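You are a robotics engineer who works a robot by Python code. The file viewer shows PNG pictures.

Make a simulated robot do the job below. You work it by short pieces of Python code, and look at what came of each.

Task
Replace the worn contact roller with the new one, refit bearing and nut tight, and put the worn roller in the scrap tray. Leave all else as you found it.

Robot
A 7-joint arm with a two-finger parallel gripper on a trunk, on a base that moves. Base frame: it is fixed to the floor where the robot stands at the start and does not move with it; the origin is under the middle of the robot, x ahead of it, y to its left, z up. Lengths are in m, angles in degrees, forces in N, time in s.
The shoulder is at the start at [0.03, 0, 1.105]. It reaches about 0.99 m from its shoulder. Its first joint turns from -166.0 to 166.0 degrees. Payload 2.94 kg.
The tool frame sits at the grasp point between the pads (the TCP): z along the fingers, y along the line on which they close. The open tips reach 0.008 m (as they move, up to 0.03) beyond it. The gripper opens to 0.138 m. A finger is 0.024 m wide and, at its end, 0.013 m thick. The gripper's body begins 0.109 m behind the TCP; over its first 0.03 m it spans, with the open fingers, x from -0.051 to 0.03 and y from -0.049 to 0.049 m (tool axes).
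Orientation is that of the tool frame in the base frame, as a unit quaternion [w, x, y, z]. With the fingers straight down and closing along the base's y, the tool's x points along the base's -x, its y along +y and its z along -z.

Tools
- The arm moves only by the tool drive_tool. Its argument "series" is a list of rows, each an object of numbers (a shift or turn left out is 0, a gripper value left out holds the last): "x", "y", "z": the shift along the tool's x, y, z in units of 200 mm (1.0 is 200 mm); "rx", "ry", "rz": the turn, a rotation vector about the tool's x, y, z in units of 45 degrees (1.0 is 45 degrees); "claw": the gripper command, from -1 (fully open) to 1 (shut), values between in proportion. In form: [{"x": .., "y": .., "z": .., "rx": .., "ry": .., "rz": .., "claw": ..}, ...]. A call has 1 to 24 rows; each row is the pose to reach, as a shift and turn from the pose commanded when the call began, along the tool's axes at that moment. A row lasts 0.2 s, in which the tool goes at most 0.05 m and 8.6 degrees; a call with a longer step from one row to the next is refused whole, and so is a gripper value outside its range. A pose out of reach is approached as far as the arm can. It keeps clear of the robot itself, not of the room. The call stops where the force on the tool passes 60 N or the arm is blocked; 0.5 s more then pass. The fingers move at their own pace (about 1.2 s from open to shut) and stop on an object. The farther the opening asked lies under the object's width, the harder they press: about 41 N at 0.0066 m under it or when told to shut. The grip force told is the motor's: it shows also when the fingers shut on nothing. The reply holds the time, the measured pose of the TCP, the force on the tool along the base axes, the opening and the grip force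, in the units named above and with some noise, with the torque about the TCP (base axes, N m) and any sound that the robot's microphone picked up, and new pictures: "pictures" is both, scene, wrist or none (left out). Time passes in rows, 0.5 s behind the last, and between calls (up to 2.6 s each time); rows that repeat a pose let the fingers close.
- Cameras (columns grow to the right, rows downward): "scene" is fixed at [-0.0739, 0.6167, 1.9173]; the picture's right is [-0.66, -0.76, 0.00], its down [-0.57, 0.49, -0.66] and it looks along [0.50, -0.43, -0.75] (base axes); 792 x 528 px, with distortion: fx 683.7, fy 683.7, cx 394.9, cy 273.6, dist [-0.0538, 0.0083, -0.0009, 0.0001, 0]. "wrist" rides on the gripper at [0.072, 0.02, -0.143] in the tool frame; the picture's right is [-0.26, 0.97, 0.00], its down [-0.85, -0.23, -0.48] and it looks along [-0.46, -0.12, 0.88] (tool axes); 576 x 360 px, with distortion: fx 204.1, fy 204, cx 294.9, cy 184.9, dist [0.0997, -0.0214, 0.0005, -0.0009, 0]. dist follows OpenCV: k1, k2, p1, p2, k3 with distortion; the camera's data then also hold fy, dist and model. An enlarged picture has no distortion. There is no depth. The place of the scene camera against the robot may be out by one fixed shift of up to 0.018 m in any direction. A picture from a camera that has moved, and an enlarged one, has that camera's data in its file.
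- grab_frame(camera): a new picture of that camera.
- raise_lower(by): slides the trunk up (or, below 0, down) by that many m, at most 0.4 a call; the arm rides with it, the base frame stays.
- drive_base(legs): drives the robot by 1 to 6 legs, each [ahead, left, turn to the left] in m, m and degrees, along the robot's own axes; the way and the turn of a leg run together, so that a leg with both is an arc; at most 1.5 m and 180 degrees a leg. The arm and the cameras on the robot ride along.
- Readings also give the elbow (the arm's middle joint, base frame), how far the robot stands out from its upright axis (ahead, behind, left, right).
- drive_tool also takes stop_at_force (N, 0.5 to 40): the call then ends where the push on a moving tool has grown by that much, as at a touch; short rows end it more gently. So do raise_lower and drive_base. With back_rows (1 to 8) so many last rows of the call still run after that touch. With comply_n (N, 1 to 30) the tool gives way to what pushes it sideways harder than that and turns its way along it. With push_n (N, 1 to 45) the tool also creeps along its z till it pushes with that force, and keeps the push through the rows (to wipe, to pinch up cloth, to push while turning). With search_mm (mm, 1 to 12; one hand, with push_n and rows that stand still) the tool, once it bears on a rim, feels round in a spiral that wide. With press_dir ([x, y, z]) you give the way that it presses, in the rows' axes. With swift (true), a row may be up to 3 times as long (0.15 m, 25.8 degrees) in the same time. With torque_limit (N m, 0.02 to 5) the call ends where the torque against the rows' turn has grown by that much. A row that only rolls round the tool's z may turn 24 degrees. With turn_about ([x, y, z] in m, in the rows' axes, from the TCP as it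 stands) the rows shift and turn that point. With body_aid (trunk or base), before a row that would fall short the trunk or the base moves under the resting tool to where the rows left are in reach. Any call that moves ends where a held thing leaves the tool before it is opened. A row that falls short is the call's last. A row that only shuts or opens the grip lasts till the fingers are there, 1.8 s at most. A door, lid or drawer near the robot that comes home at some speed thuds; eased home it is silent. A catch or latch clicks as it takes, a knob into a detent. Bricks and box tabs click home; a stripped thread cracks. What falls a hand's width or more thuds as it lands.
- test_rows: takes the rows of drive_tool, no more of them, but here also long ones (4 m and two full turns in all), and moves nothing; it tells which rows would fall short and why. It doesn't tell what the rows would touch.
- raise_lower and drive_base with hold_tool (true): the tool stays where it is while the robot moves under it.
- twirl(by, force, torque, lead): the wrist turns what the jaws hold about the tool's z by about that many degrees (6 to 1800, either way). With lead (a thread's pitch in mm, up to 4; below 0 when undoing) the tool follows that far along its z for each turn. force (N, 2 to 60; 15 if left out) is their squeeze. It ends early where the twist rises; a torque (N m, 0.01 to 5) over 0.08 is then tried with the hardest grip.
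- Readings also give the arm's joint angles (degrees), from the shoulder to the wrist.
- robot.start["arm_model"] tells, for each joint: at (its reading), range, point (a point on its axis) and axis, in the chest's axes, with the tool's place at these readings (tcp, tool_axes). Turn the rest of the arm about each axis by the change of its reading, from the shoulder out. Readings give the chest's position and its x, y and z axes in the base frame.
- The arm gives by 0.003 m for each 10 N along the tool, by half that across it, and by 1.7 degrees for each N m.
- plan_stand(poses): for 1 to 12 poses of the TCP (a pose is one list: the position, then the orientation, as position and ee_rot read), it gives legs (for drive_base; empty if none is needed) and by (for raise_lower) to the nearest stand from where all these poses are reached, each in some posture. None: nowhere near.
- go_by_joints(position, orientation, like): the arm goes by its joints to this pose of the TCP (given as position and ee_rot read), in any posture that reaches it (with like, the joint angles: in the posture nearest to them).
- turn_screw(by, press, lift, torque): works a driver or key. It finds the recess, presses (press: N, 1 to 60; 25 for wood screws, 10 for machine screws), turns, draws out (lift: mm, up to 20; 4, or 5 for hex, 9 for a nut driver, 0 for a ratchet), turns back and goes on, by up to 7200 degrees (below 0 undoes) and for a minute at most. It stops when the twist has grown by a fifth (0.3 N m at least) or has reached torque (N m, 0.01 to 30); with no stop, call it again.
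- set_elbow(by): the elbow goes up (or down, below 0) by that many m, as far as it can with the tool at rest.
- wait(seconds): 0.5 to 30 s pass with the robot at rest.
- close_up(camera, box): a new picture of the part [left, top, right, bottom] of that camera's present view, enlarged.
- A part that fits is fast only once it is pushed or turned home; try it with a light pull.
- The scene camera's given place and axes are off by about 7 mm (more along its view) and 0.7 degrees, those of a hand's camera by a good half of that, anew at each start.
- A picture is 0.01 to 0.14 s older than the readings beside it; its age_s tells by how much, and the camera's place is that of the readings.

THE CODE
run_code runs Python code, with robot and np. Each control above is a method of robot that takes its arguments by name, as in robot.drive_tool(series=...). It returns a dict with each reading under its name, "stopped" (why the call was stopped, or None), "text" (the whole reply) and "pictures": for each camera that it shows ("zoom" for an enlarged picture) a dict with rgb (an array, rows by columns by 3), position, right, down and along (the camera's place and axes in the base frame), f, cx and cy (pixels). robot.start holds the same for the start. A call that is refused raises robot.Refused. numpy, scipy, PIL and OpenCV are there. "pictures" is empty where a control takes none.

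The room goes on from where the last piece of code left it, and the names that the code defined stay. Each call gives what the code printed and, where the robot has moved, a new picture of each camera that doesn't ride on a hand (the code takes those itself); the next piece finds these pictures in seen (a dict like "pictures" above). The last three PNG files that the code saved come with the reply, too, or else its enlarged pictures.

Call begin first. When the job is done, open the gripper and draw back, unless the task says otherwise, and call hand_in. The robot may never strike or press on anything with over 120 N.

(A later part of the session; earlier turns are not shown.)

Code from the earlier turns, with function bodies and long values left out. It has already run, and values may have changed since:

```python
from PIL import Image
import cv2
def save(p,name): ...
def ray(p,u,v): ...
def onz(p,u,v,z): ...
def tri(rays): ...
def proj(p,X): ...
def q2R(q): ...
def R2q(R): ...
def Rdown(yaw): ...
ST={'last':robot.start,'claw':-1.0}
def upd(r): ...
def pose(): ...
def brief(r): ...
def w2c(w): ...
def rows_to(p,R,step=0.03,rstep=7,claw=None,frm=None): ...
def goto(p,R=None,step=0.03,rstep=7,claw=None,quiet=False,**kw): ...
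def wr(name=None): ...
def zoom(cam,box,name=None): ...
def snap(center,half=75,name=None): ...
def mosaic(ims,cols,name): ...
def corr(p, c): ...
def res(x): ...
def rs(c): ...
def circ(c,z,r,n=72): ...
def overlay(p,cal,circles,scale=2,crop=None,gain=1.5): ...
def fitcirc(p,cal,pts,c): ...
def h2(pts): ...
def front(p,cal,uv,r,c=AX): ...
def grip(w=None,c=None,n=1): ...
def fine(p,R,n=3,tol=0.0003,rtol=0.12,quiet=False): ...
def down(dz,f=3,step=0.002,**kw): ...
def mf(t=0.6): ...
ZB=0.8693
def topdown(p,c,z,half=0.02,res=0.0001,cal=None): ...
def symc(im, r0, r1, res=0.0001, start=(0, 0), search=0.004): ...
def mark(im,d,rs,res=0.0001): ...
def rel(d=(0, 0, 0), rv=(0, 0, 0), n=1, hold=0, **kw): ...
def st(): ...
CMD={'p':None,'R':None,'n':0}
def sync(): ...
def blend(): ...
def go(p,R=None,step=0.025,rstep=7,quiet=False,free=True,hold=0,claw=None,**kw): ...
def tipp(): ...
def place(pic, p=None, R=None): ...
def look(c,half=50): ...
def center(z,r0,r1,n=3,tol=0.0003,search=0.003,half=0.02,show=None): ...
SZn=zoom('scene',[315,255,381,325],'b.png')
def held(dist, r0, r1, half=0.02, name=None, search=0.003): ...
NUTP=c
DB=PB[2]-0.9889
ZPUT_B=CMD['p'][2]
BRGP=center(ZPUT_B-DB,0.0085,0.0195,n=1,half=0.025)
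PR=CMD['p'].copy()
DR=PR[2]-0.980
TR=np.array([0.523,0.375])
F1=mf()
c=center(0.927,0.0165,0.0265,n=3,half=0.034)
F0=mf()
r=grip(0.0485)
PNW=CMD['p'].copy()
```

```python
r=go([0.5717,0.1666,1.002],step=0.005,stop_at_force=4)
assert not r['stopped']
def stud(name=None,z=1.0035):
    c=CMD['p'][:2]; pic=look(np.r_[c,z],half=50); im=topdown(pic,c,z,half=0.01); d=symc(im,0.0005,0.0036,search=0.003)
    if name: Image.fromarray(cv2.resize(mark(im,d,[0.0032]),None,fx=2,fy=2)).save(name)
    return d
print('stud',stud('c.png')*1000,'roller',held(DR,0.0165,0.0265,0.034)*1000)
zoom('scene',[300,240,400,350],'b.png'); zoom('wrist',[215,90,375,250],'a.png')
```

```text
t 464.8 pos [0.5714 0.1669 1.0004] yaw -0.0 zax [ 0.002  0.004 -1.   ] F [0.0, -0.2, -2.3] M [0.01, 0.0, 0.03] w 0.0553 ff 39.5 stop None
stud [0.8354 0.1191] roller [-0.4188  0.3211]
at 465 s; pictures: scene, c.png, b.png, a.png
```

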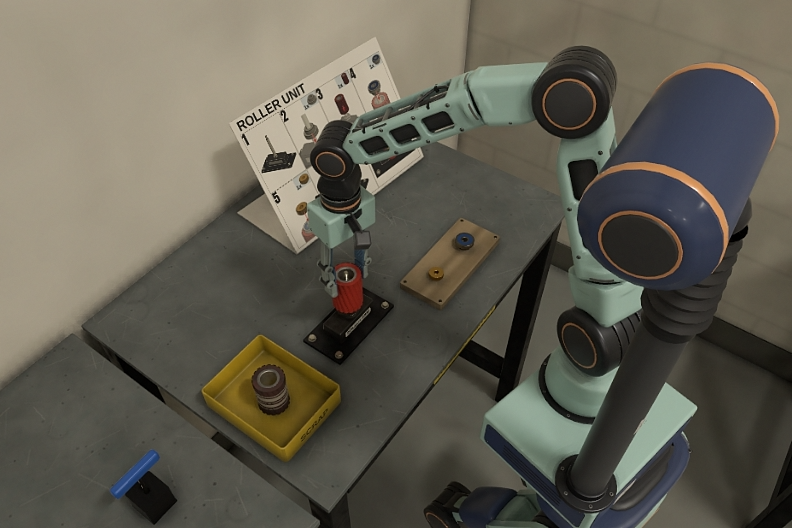

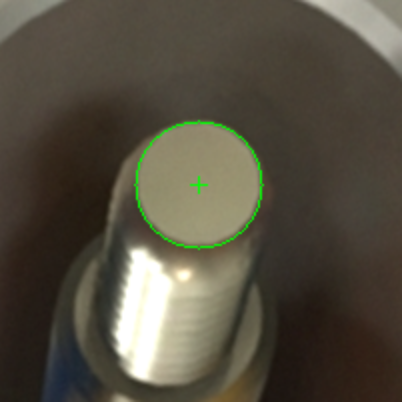

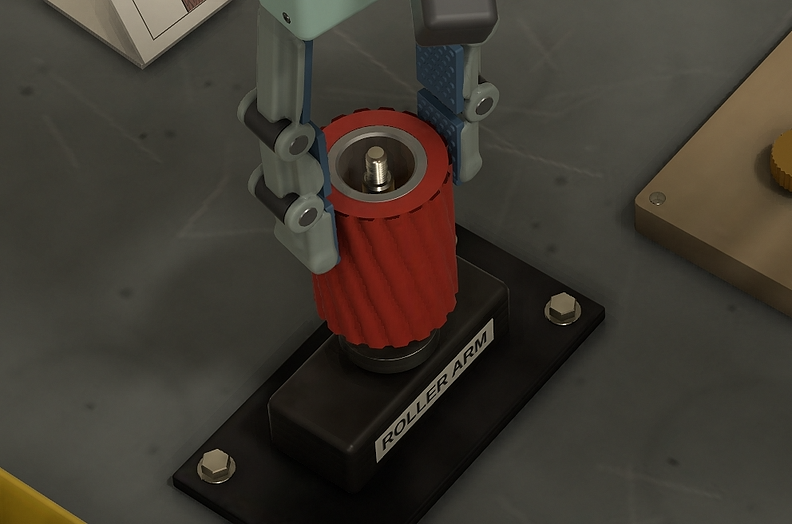

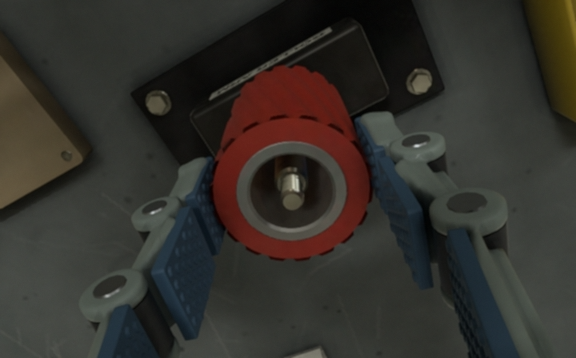

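```python
xy=CMD['p'][:2]+[0.0008,-0.0002]
go(np.r_[xy,0.999],free=False,quiet=True); print('stud',stud()*1000)
F1=mf()
r=go(np.r_[xy,0.978],step=0.001,stop_at_force=6,free=False); print(mf()-F1,pose()[0],ST['last']['moment'])
print('stud',stud('c.png')*1000,'roller',held(DR,0.0165,0.0265,0.034)*1000)
zoom('scene',[300,230,400,340],'b.png'); zoom('wrist',[215,110,375,250],'a.png')
```

```text
stud [-0.089   0.8314]
t 470.4 pos [0.5712 0.1661 0.9833] yaw -0.0 zax [ 0.002  0.004 -1.   ] F [-1.0, 0.0, -2.8] M [0.02, 0.06, 0.05] w 0.0553 ff 40.2 stop stopped in row 20: the force on the tool changed by as much as was asked; the commanded pose now lies on the row's line, as far along as the tool got
[ 0.22  0.96 -0.05] [0.5712 0.1662 0.9833] [0.01, 0.02, 0.0]
stud [0.3724 0.3839] roller [-0.4391  0.3358]
at 471 s; pictures: scene, c.png, b.png, a.png
```

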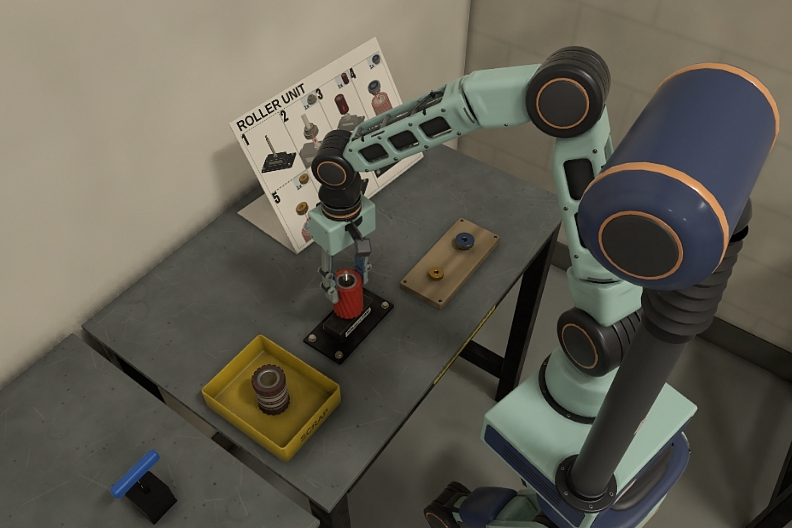

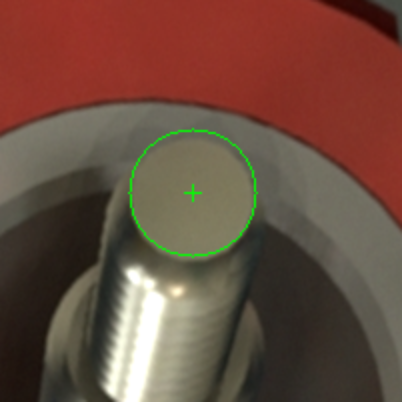

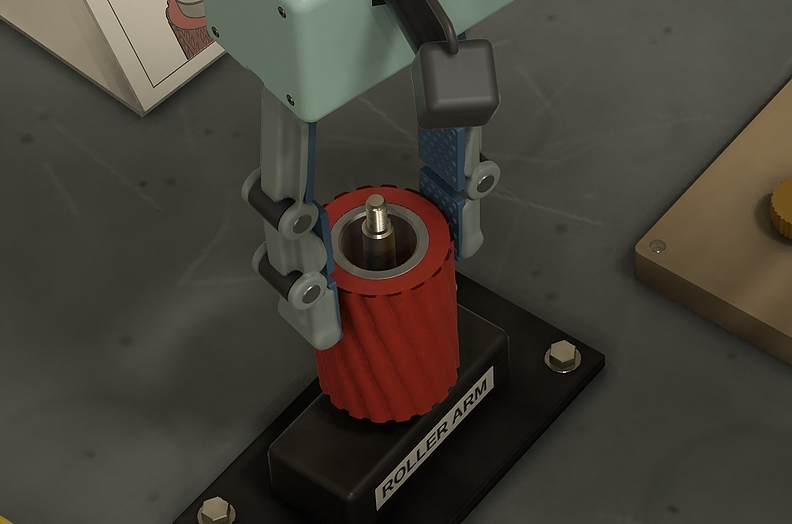

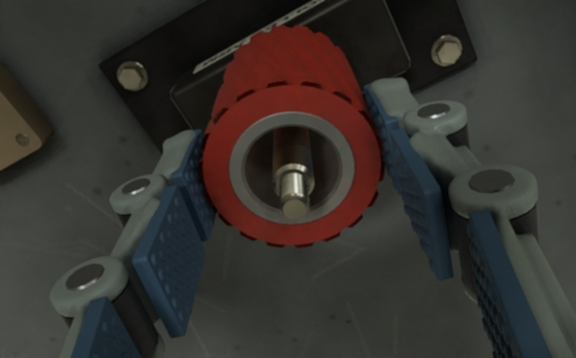

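```python
P=CMD['p'].copy()
for dz in (0.001,0.002,0.003):
    go(P-[0,0,dz],free=False,quiet=True); f=mf()-F1; print(dz,f,pose()[0])
    if f[2]>8: break
go(P-[0,0,0.0008],free=False,quiet=True)
grip(0.06); r=grip(0.076); brief(r)
go(np.r_[P[:2],1.02],step=0.006)
c=center(0.980,0.0165,0.0265,n=1,half=0.034,show='c.png'); print(c,'stud',stud()*1000)
go(np.r_[P[:2],1.07]); grip(0.054)
go(np.r_[BRGP,1.07],step=0.025); go(np.r_[BRGP,0.935],step=0.02)
zoom('scene',[315,255,381,325],'b.png')
c=center(ZPUT_B-DB,0.0085,0.0195,n=3,half=0.025); print(c)
```

```text
0.001 [-1.02  1.08  1.65] [0.5713 0.1661 0.9831]
0.002 [-1.36  1.18  4.42] [0.5714 0.166  0.9831]
0.003 [-0.81  0.95  7.21] [0.5712 0.1661 0.9831]
t 475.5 pos [0.5732 0.166  0.982 ] yaw 0.1 zax [-0.     0.004 -1.   ] F [0.0, 0.4, -0.2] M [-0.02, -0.02, 0.02] w 0.0759 ff 0.0 stop None
t 477.3 pos [0.5746 0.1661 1.0213] yaw 0.1 zax [-0.     0.004 -1.   ] F [0.3, -0.4, -0.1] M [0.0, -0.03, -0.01] w 0.0759 ff 0.8 stop None
offset mm [-0.642  0.676]
[0.5723 0.1669] stud [-0.6393  1.0203]
t 478.1 pos [0.5698 0.1656 1.07  ] yaw 0.1 zax [ 0.004  0.004 -1.   ] F [-0.2, 0.3, -0.3] M [0.01, -0.01, 0.03] w 0.0759 ff 0.1 stop None
t 481.7 pos [ 0.5645 -0.134   1.0697] yaw 0.1 zax [ 0.004  0.004 -1.   ] F [-0.5, -0.9, 0.0] M [-0.06, 0.03, 0.01] w 0.0542 ff 0.1 stop None
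t 483.6 pos [ 0.5659 -0.1358  0.9351] yaw 0.2 zax [ 0.002  0.004 -1.   ] F [0.2, 0.6, -0.4] M [0.01, 0.0, -0.02] w 0.0542 ff 0.3 stop None
offset mm [-1.0856  0.551 ]
offset mm [-0.4057 -0.0001]
offset mm [ 0.3398 -0.6961]
[ 0.5644 -0.1349]
at 485 s; pictures: scene, c.png, b.png
```

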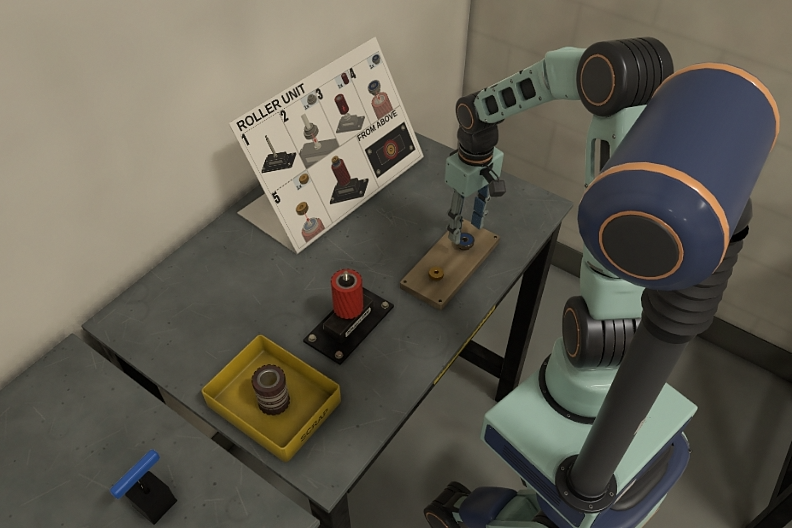

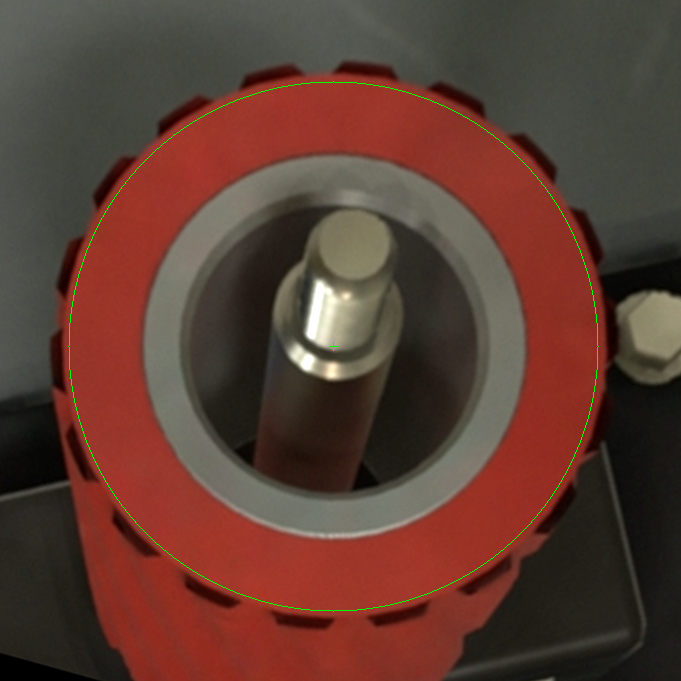

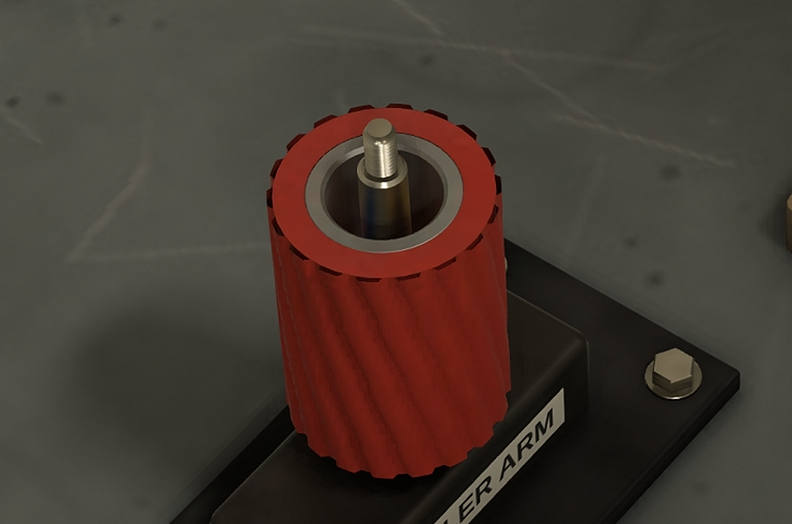

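```python
r=go(np.r_[c,ZPUT_B+0.0005],step=0.004,stop_at_force=4,free=False)
c=center(ZPUT_B-DB,0.0085,0.0195,n=2,half=0.025); print(c)
F0=mf(); r=grip(0.0352); brief(r); print(mf()-F0)
print(held(DB+0.0005,0.0095,0.0195,0.025)*1000)
go(CMD['p']+[0,0,0.01],step=0.003,free=False); print(mf()-F0)
go(np.r_[c,1.075],step=0.02); go([0.5718,0.1668,1.075],step=0.025)
HB=held(DB+0.0005,0.0095,0.0195,0.025); print('held',HB*1000)
print('stud',stud('c.png')*1000)
zoom('scene',[305,225,391,305],'b.png'); zoom('wrist',[235,90,355,230],'a.png')
```

```text
t 486.4 pos [ 0.5636 -0.1352  0.9089] yaw 0.1 zax [ 0.002  0.004 -1.   ] F [-0.1, -0.1, -0.1] M [0.02, 0.0, -0.01] w 0.0535 ff 0.1 stop None
offset mm [0.4794 0.1947]
offset mm [0.1019 0.2192]
[ 0.5651 -0.1344]
t 488.3 pos [ 0.564  -0.1356  0.9114] yaw 0.1 zax [ 0.004  0.004 -1.   ] F [0.4, -0.9, -0.2] M [0.01, 0.01, 0.01] w 0.04 ff 24.7 stop None
[-0.21 -0.67 -0.12]
[-0.767   0.2097]
t 490.0 pos [ 0.5649 -0.1342  0.9198] yaw 0.1 zax [ 0.004  0.004 -1.   ] F [0.3, -0.4, -1.6] M [0.03, -0.02, 0.0] w 0.04 ff 23.1 stop None
[-0.49 -0.42 -0.91]
t 492.6 pos [ 0.5653 -0.1333  1.0771] yaw 0.1 zax [ 0.004  0.004 -1.   ] F [-0.1, 0.8, -1.6] M [0.0, 0.02, 0.01] w 0.04 ff 23.8 stop None
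t 495.7 pos [0.572  0.1669 1.0756] yaw 0.1 zax [ 0.004  0.004 -1.   ] F [0.3, 0.5, -0.8] M [0.01, -0.02, -0.02] w 0.04 ff 23.8 stop None
held [-0.7803  0.2164]
stud [ 5.0747 -4.5833]
at 496 s; pictures: scene, c.png, b.png, a.png
```

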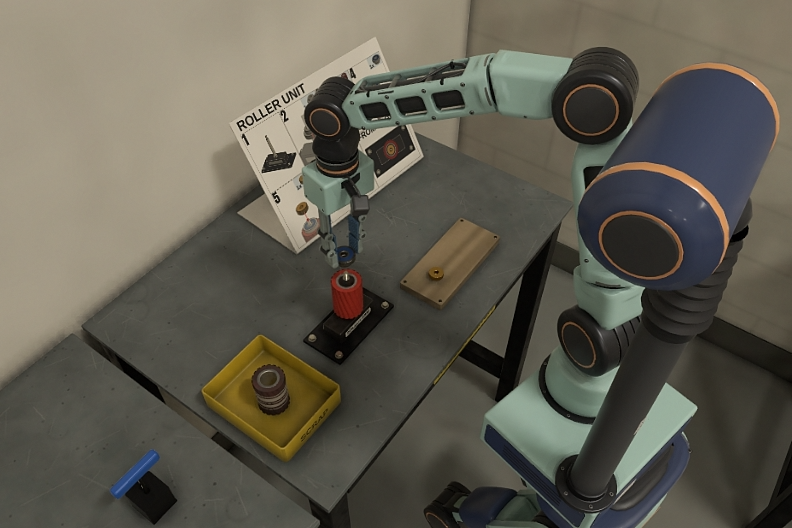

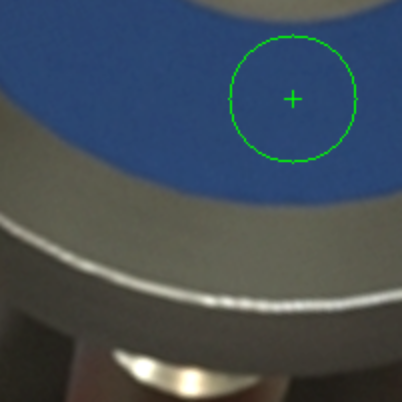

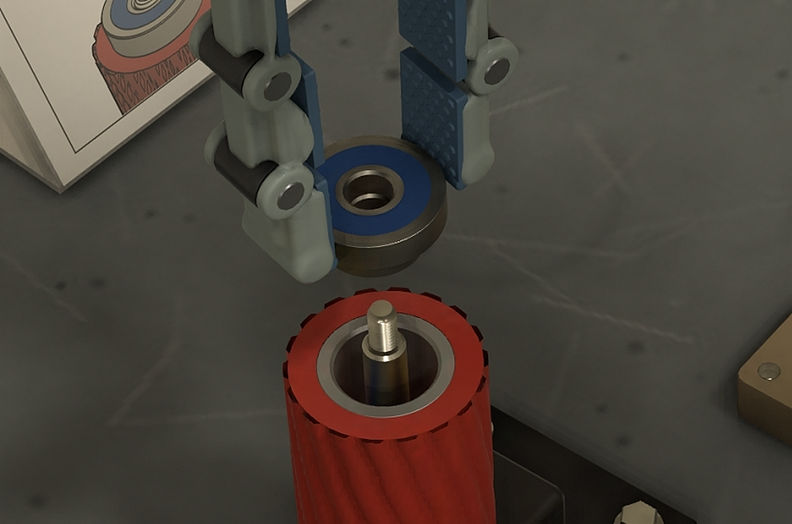

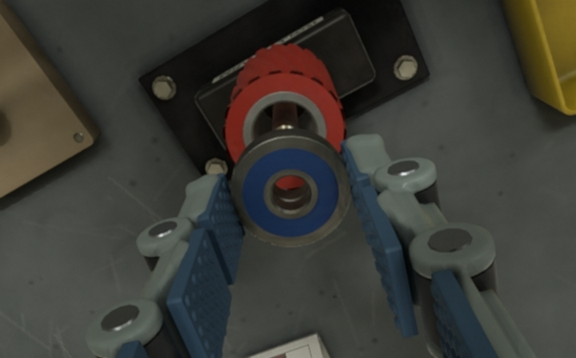

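```python
DB2=DB+0.0022; print('held',held(DB2,0.0095,0.0195,0.025)*1000)
def studat(c,name=None,z=1.0035):
    pic=look(np.r_[c,z],half=50); im=topdown(pic,c,z,half=0.01); d=symc(im,0.0005,0.0036,search=0.003)
    if name: Image.fromarray(cv2.resize(mark(im,d,[0.0032]),None,fx=2,fy=2)).save(name)
    return c+d
go([0.5718+0.022,0.1668,1.075],step=0.01,free=False,hold=1)
S=studat(np.array([0.5718,0.1668]),'c.png'); print(S)
go(np.r_[S,1.075],step=0.01,free=False)
go(np.r_[S,1.052],step=0.008,free=False)
F1=mf()
r=go(np.r_[S,1.0325],step=0.0015,stop_at_force=3,free=False); print(mf()-F1)
zoom('scene',[305,225,391,305],'b.png'); zoom('wrist',[245,110,345,200],'a.png')
```

```text
held [-0.0391  0.0455]
t 496.6 pos [0.5946 0.1662 1.0736] yaw 0.1 zax [ 0.002  0.004 -1.   ] F [0.2, -0.5, -1.6] M [0.0, 0.02, -0.01] w 0.04 ff 23.7 stop None
[0.5717 0.167 ]
t 497.6 pos [0.5725 0.1683 1.0741] yaw 0.1 zax [ 0.    -0.004 -1.   ] F [-0.5, 0.6, -1.3] M [-0.02, 0.01, -0.01] w 0.04 ff 23.5 stop None
t 498.6 pos [0.5719 0.1676 1.0506] yaw 0.1 zax [ 0.    -0.004 -1.   ] F [0.5, -0.2, -1.7] M [-0.01, -0.01, -0.02] w 0.04 ff 23.5 stop None
t 502.4 pos [0.5729 0.1666 1.0309] yaw 0.1 zax [-0.002 -0.004 -1.   ] F [0.3, -0.5, -0.1] M [-0.03, 0.02, 0.01] w 0.04 ff 23.8 stop None
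[-0.39  0.15 -0.2 ]
at 503 s; pictures: scene, c.png, b.png, a.png
```

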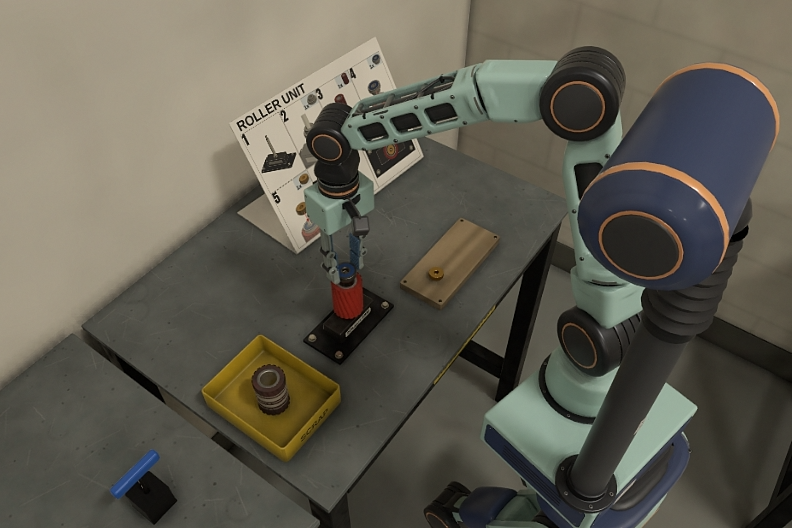

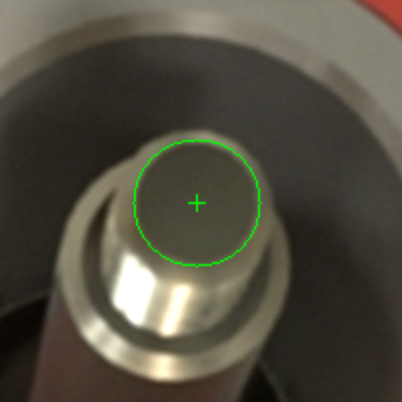

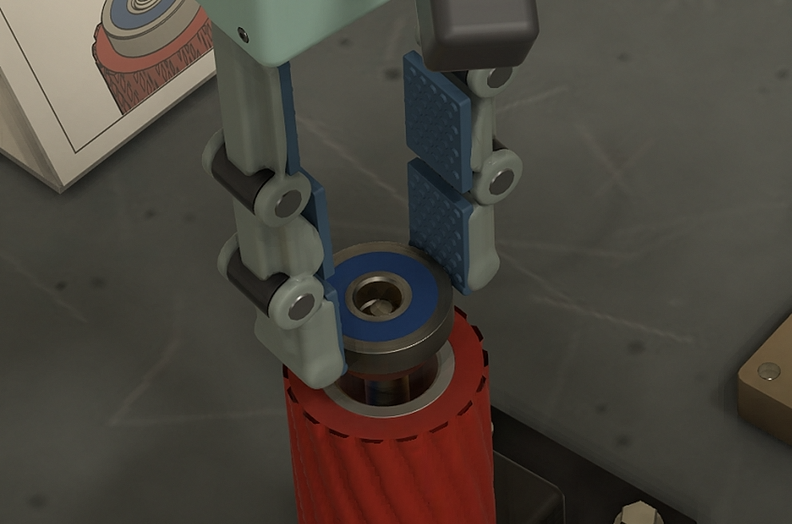

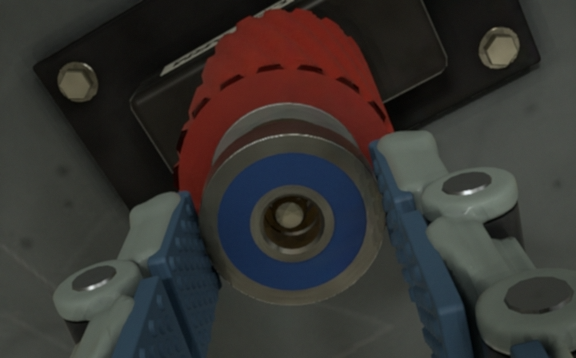

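```python
d=stud('c.png'); print('stud',d*1000)
if np.linalg.norm(d)<0.0015:
    xy=CMD['p'][:2]+0.7*d
    go(np.r_[xy,1.0315],free=False,quiet=True); print('stud',stud()*1000)
    r=go(np.r_[xy,1.008],step=0.001,stop_at_force=4,free=False); print(mf()-F1,pose()[0])
    print('stud',stud()*1000,'held',held(DB2,0.0095,0.0195,0.025)*1000)
zoom('scene',[305,225,391,305],'b.png'); zoom('wrist',[235,110,355,230],'a.png')
```

```text
stud [ 0.3325 -0.3563]
stud [0.5102 0.054 ]
t 508.6 pos [0.5728 0.1678 1.012 ] yaw 0.1 zax [ 0.    -0.002 -1.   ] F [-0.2, -0.7, 0.9] M [0.05, 0.02, 0.0] w 0.04 ff 24.1 stop stopped in row 23: the force on the tool changed by as much as was asked; the commanded pose now lies on the row's line, as far along as the tool got
[-0.07 -0.07  0.89] [0.5727 0.1678 1.012 ]
stud [-0.0877 -0.159 ] held [0.0108 0.0495]
at 509 s; pictures: scene, c.png, b.png, a.png
```

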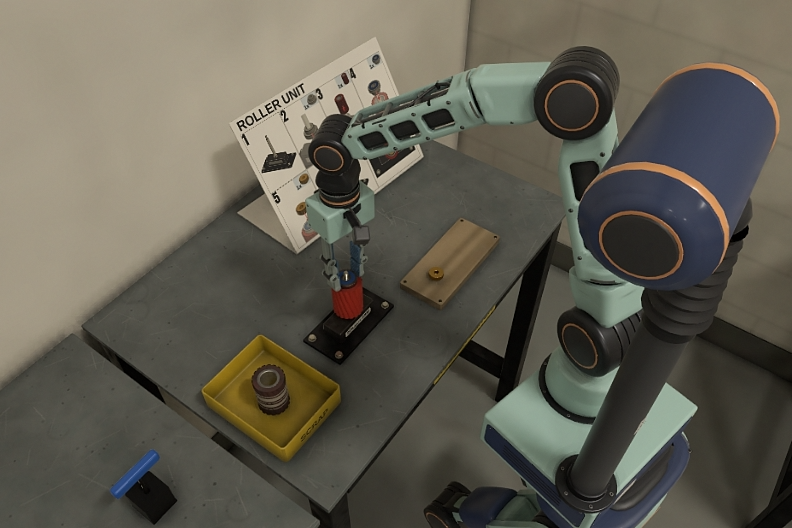

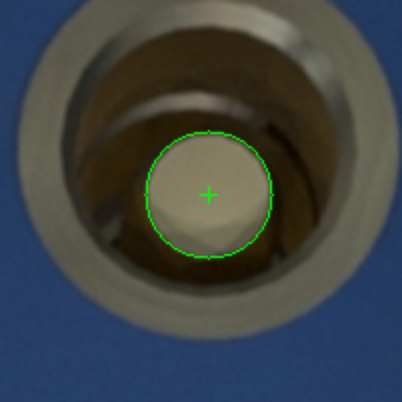

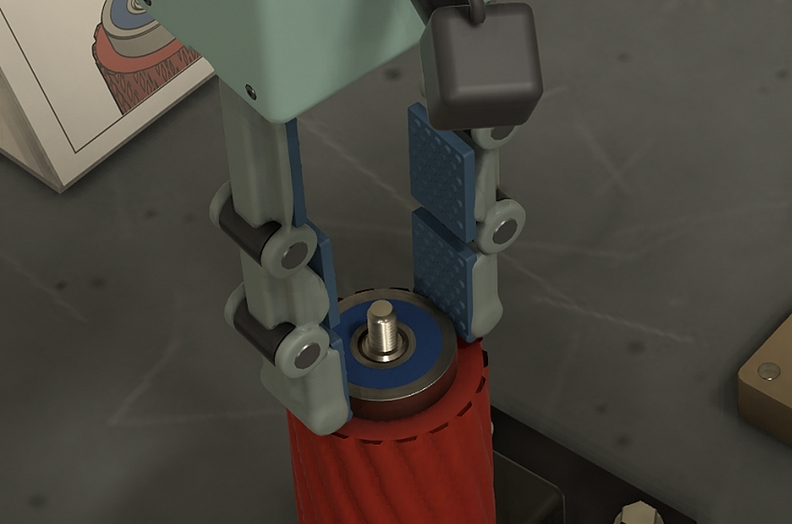

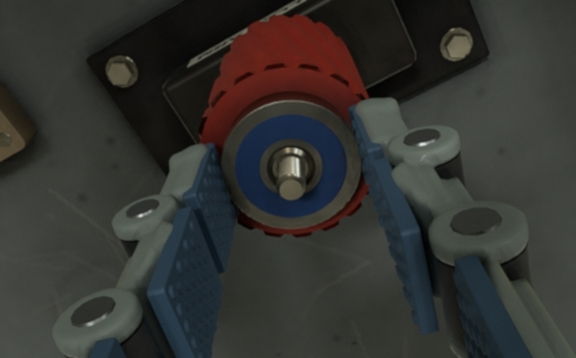

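```python
P=CMD['p'].copy()
for dz in (0.001,0.002):
    go(P-[0,0,dz],free=False,quiet=True); f=mf()-F1; print(dz,f,pose()[0])
go(P,free=False,quiet=True)
grip(0.044); r=grip(0.052); brief(r)
go(np.r_[P[:2],1.045],step=0.006)
print('stud',CMD['p'][:2]+stud())
go(np.r_[P[:2],1.06]); grip(0.044)
go(np.r_[NUTP,1.06],step=0.025); go(np.r_[NUTP,0.925],step=0.02)
SB=zoom('scene',[315,255,381,325],'b.png')
ZN0=ZB+0.0152
c=center(ZN0,0.0055,0.013,n=3); print(c)
r=go(np.r_[c,0.9005],step=0.003,stop_at_force=3,free=False)
c=center(ZN0,0.0055,0.013,n=2); print(c)
zoom('wrist',[235,110,355,230],'a.png')
```

```text
0.001 [1.   1.12 3.04] [0.5724 0.1675 1.012 ]
0.002 [0.34 0.61 4.94] [0.5726 0.1678 1.0119]
t 513.0 pos [0.5723 0.1674 1.0119] yaw 0.1 zax [ 0.    -0.002 -1.   ] F [0.2, -0.6, -0.1] M [0.01, -0.01, 0.0] w 0.052 ff 0.6 stop None
t 514.5 pos [0.5721 0.1673 1.0444] yaw 0.1 zax [ 0.    -0.002 -1.   ] F [-0.2, -0.6, -0.9] M [0.0, -0.03, 0.01] w 0.052 ff 0.1 stop None
stud [0.5734 0.1679]
t 515.2 pos [0.5728 0.1662 1.0584] yaw 0.1 zax [ 0.    -0.002 -1.   ] F [0.1, 1.0, -0.5] M [-0.02, 0.0, -0.01] w 0.052 ff 0.1 stop None
t 517.9 pos [ 0.5384 -0.0306  1.06  ] yaw -0.0 zax [ 0.002  0.002 -1.   ] F [0.3, -0.2, -0.6] M [0.04, 0.05, -0.01] w 0.0439 ff 0.1 stop None
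t 519.8 pos [ 0.5392 -0.0299  0.9248] yaw 0.1 zax [ 0.    -0.002 -1.   ] F [1.2, -0.2, 0.7] M [0.0, -0.02, 0.01] w 0.0439 ff 0.0 stop None
offset mm [0.7306 0.0905]
offset mm [ 0.0517 -0.5527]
offset mm [-0.1297  0.2286]
[ 0.5403 -0.0303]
t 523.3 pos [ 0.54   -0.0308  0.9011] yaw 0.1 zax [ 0.    -0.002 -1.   ] F [0.9, -0.8, -0.5] M [0.03, 0.01, 0.01] w 0.0439 ff 0.0 stop None
offset mm [0.1854 0.0495]
[ 0.5405 -0.0303]
at 523 s; pictures: scene, b.png, a.png
```

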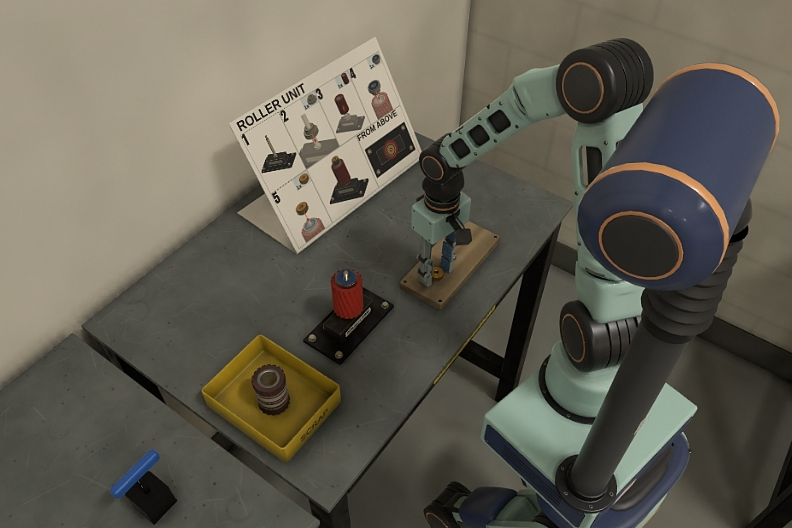

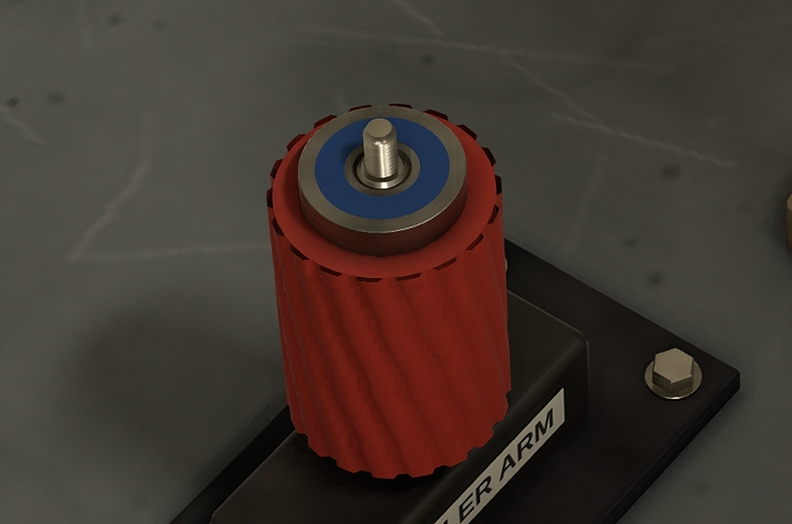

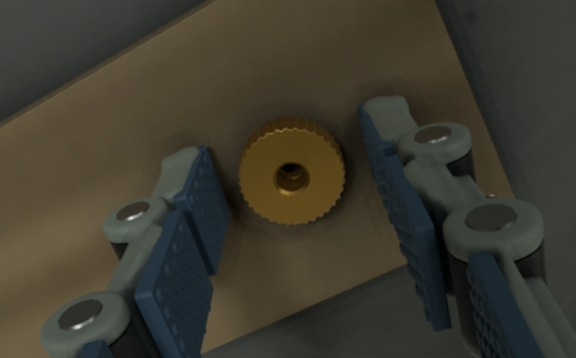

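```python
DN=CMD['p'][2]-ZN0
F0=mf(); r=grip(0.025); brief(r); print(mf()-F0,DN,held(DN,0.0055,0.013)*1000)
go(CMD['p']+[0,0,0.01],step=0.003,free=False); print(mf()-F0,held(DN,0.0055,0.013)*1000)
go(np.r_[c,1.065],step=0.02); go([0.5725,0.10,1.065],step=0.025); go([0.5725+0.02,0.167,1.065],step=0.02)
go([0.5725+0.02,0.167,1.05],step=0.008,hold=1)
HN=held(DN,0.0055,0.013); print('held',HN*1000)
S=studat(np.array([0.5725,0.167]),'c.png'); print(S)
zoom('scene',[305,225,391,305],'b.png'); zoom('wrist',[235,90,355,230],'a.png')
```

```text
t 524.9 pos [ 0.54   -0.0309  0.9012] yaw 0.1 zax [ 0.    -0.002 -1.   ] F [0.7, -0.6, 1.0] M [0.01, -0.01, 0.0] w 0.029 ff 23.6 stop None
[-0.83 -0.19 -0.25] 0.016000000000000014 [0.1979 0.3802]
t 526.6 pos [ 0.5396 -0.03    0.9104] yaw 0.1 zax [ 0.    -0.002 -1.   ] F [-0.7, 0.3, -1.1] M [0.01, -0.02, 0.03] w 0.029 ff 23.6 stop None
[-0.18 -0.04 -0.8 ] [0.1724 0.3752]
t 529.3 pos [ 0.5397 -0.0304  1.0638] yaw -0.0 zax [ 0.    -0.002 -1.   ] F [0.6, 1.0, -1.0] M [-0.03, 0.02, 0.03] w 0.029 ff 22.9 stop None
t 531.0 pos [0.5713 0.0991 1.0654] yaw 0.1 zax [ 0.004  0.002 -1.   ] F [0.2, -0.7, -0.4] M [-0.01, -0.03, 0.02] w 0.029 ff 23.8 stop None
t 532.2 pos [0.5915 0.1675 1.0645] yaw 0.1 zax [ 0.004  0.002 -1.   ] F [-0.9, 0.6, -1.2] M [0.04, -0.03, -0.01] w 0.029 ff 23.8 stop None
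t 532.8 pos [0.5939 0.1668 1.0513] yaw 0.1 zax [ 0.004  0.002 -1.   ] F [0.8, -1.0, -1.7] M [0.02, 0.0, 0.03] w 0.029 ff 23.1 stop None
held [0.2344 0.4149]
[0.5709 0.1676]
at 533 s; pictures: scene, c.png, b.png, a.png
```

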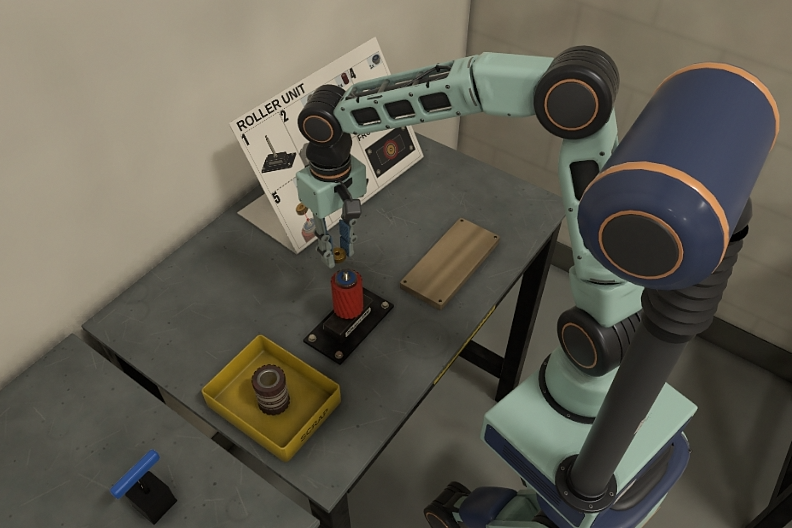

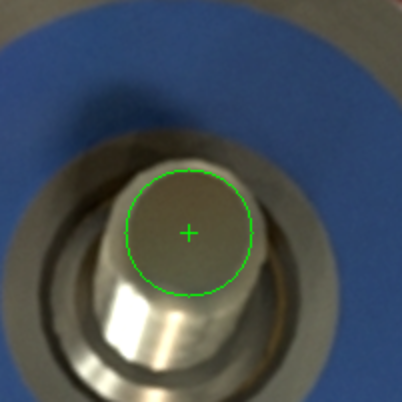

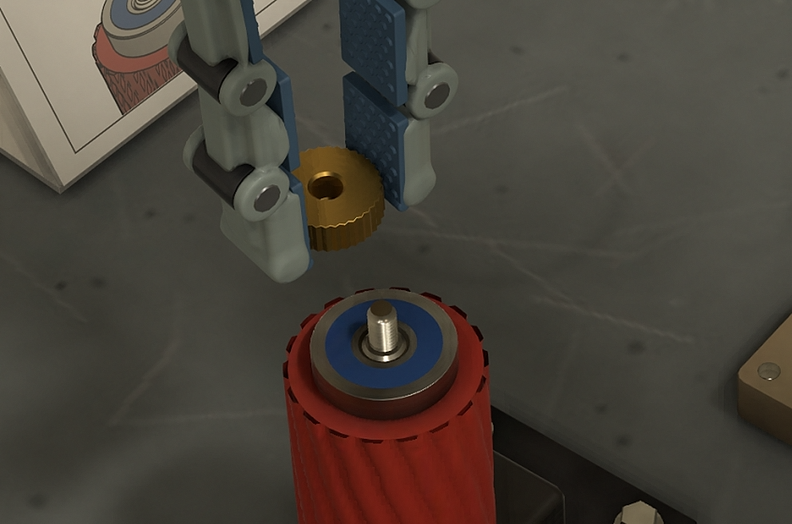

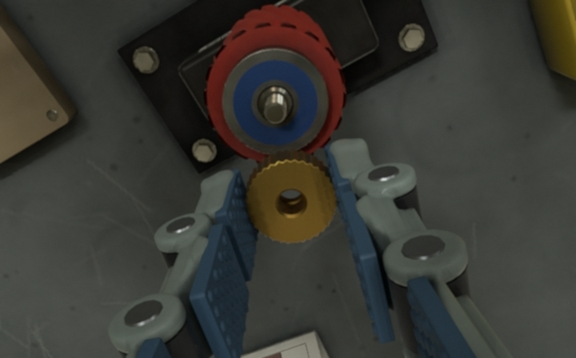

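```python
xy=S-HN*0.7
go(np.r_[xy,1.05],step=0.008,free=False); go(np.r_[xy,1.041],step=0.005,free=False,hold=1)
pic=look(np.r_[xy,0.9889],half=60); im=topdown(pic,xy,0.9889,half=0.03)
Image.fromarray(mark(im,HN,[0.0161,0.0202])).save('c.png')
F1=mf()
r=go(np.r_[xy,1.021],step=0.0009,stop_at_force=3,free=False); print(mf()-F1,pose()[0])
print('held',held(DN,0.0055,0.013)*1000)
zoom('scene',[305,225,391,305],'b.png'); zoom('wrist',[235,110,355,230],'a.png')
```

```text
t 533.8 pos [0.571  0.1674 1.0502] yaw -0.0 zax [ 0.004  0.002 -1.   ] F [-0.2, -0.1, 0.0] M [0.01, 0.01, -0.02] w 0.029 ff 23.7 stop None
t 534.5 pos [0.5714 0.1678 1.0399] yaw -0.0 zax [ 0.004  0.002 -1.   ] F [0.1, -0.9, 0.1] M [-0.01, 0.02, 0.06] w 0.029 ff 23.2 stop None
t 539.4 pos [0.5716 0.1664 1.0269] yaw -0.0 zax [ 0.004  0.002 -1.   ] F [1.1, 0.0, -0.2] M [0.02, -0.03, 0.03] w 0.029 ff 23.1 stop stopped in row 19: the force on the tool changed by as much as was asked; the commanded pose now lies on the row's line, as far along as the tool got
[ 0.46 -0.37  0.67] [0.5716 0.1664 1.0269]
held [0.2261 0.4174]
at 540 s; pictures: scene, c.png, b.png, a.png
```

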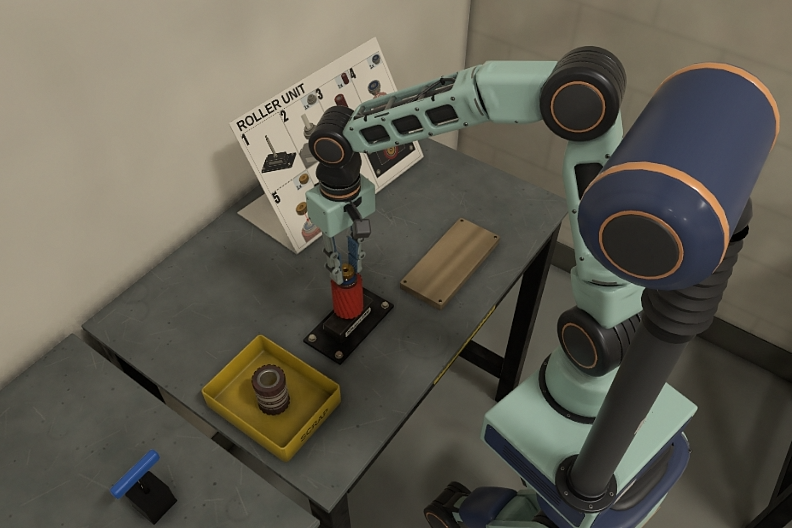

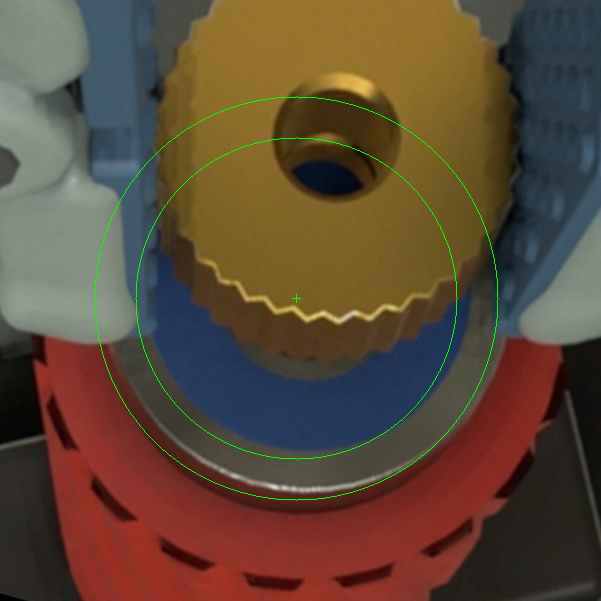

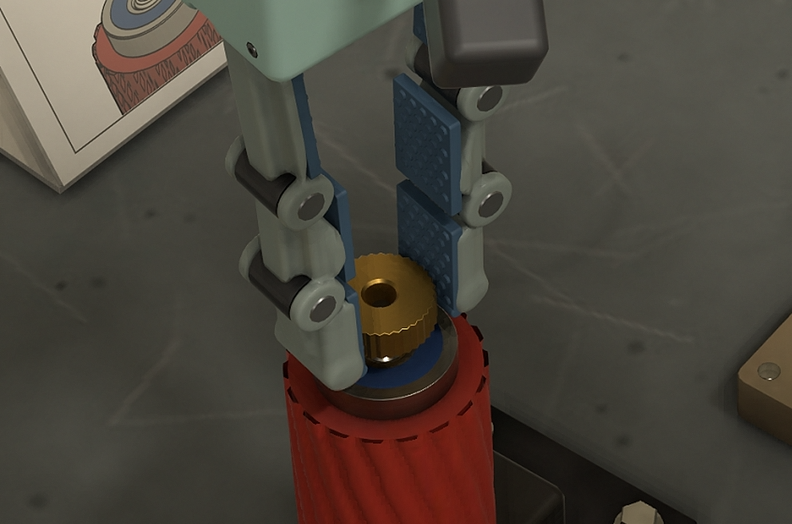

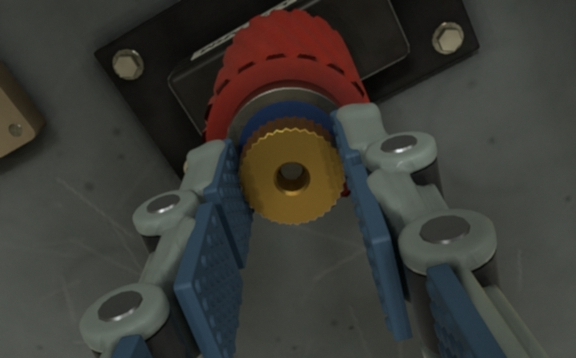

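```python
P=CMD['p'].copy()
go(P-[0,0,0.0008],free=False,quiet=True); print(mf()-F1)
P=CMD['p'].copy()
for yaw in (60,120,170):
    r=go(P,Rdown(yaw),rstep=7,free=False,torque_limit=0.25)
    if r['stopped']: break
if not r['stopped']:
    for yaw in (120,60,0,-60,-110):
        r=go(P-[0,0,(170-yaw)/360*0.00125],Rdown(yaw),rstep=6,free=False,torque_limit=0.25)
        if r['stopped']: break
print(mf()-F1, ST['last']['joint angles'])
# light pull test
P=CMD['p'].copy()
for dz in (0.0015,0.003):
    go(P+[0,0,dz],free=False,quiet=True); print('pull',dz,mf()-F1)
go(P+[0,0,0.0005],free=False,quiet=True); print(mf()-F1)
zoom('scene',[305,225,391,305],'b.png'); zoom('wrist',[235,110,355,230],'a.png')
```

```text
[0.02 0.21 2.14]
t 541.7 pos [0.5706 0.1667 1.0261] yaw 5.6 zax [ 0.006   0.0003 -1.    ] F [-2.0, 0.9, -0.1] M [-0.09, 0.05, 0.0] w 0.0296 ff 24.1 stop stopped in row 3: the torque grew by the amount asked; the commanded pose is now the measured one
[-1.68  1.43 -0.01] [10.2, 17.0, 38.2, 106.2, -12.2, 60.4, 27.2]
pull 0.0015 [-0.52  0.67 -5.2 ]
pull 0.003 [-1.92 -1.4  -7.51]
[-2.31 -1.77 -2.75]
at 545 s; pictures: scene, b.png, a.png
```

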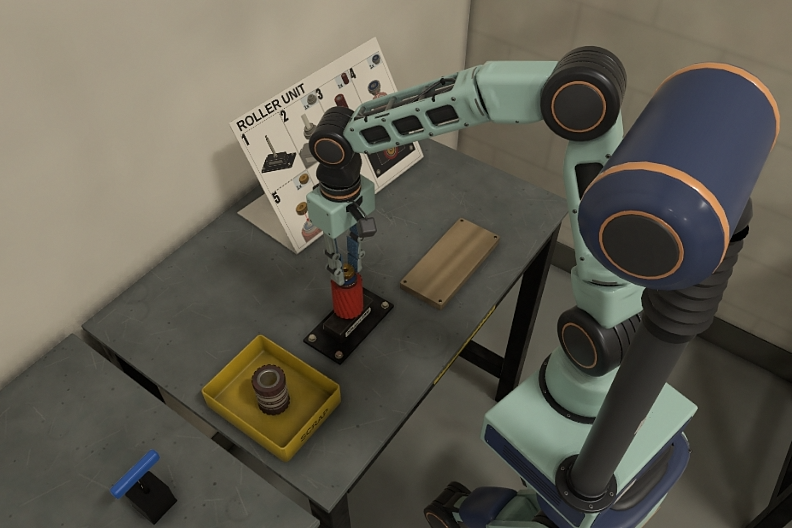

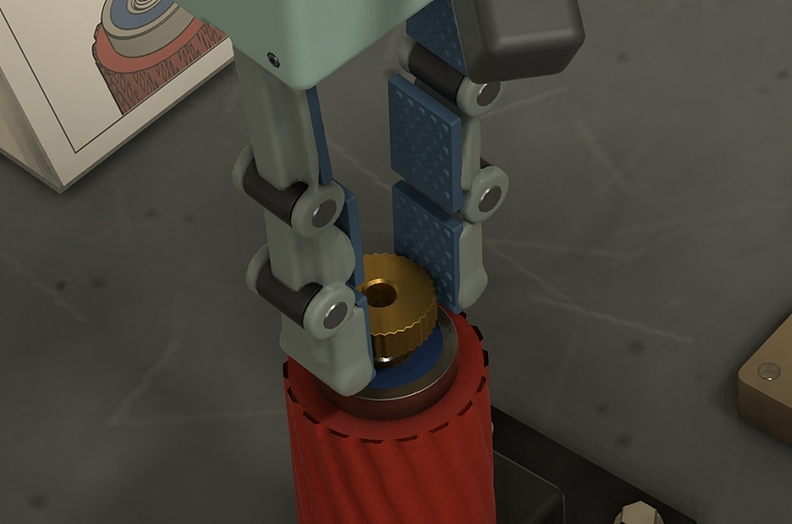

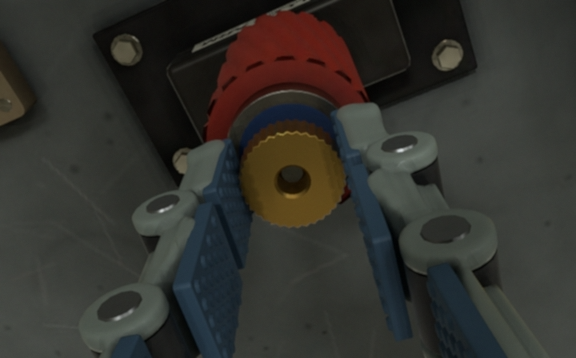

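```python
go(P,free=False,quiet=True); print(mf()-F1,ST['last']['moment'])
grip(0.036); r=grip(0.046); brief(r)
go(np.r_[CMD['p'][:2],1.06],Rdown(0),step=0.008)
SZn2=zoom('scene',[315,255,381,325])
c=center(1.0097,0.0055,0.013,n=1,show='c.png'); print(c)
a=SZn['rgb'][40:260,270:500]; b=SZn2['rgb'][40:260,270:500]
Image.fromarray(cv2.resize(np.hstack([a,b]).astype(np.uint8),None,fx=3,fy=3,interpolation=cv2.INTER_CUBIC)).save('b.png')
```

```text
[-2.75 -2.09 -2.81] [-0.06, 0.09, 0.04]
t 547.8 pos [0.5709 0.1668 1.0262] yaw 5.7 zax [ 0.006   0.0003 -1.    ] F [0.5, 0.0, -0.7] M [0.04, 0.0, 0.02] w 0.0459 ff 0.1 stop None
t 549.2 pos [0.5707 0.1689 1.0611] yaw -0.2 zax [-0.002 -0.002 -1.   ] F [0.0, -0.5, 0.0] M [0.0, 0.0, 0.02] w 0.0457 ff 0.0 stop None
offset mm [1.2307 0.1075]
[0.5718 0.1679]
at 549 s; pictures: scene, c.png, b.png
```

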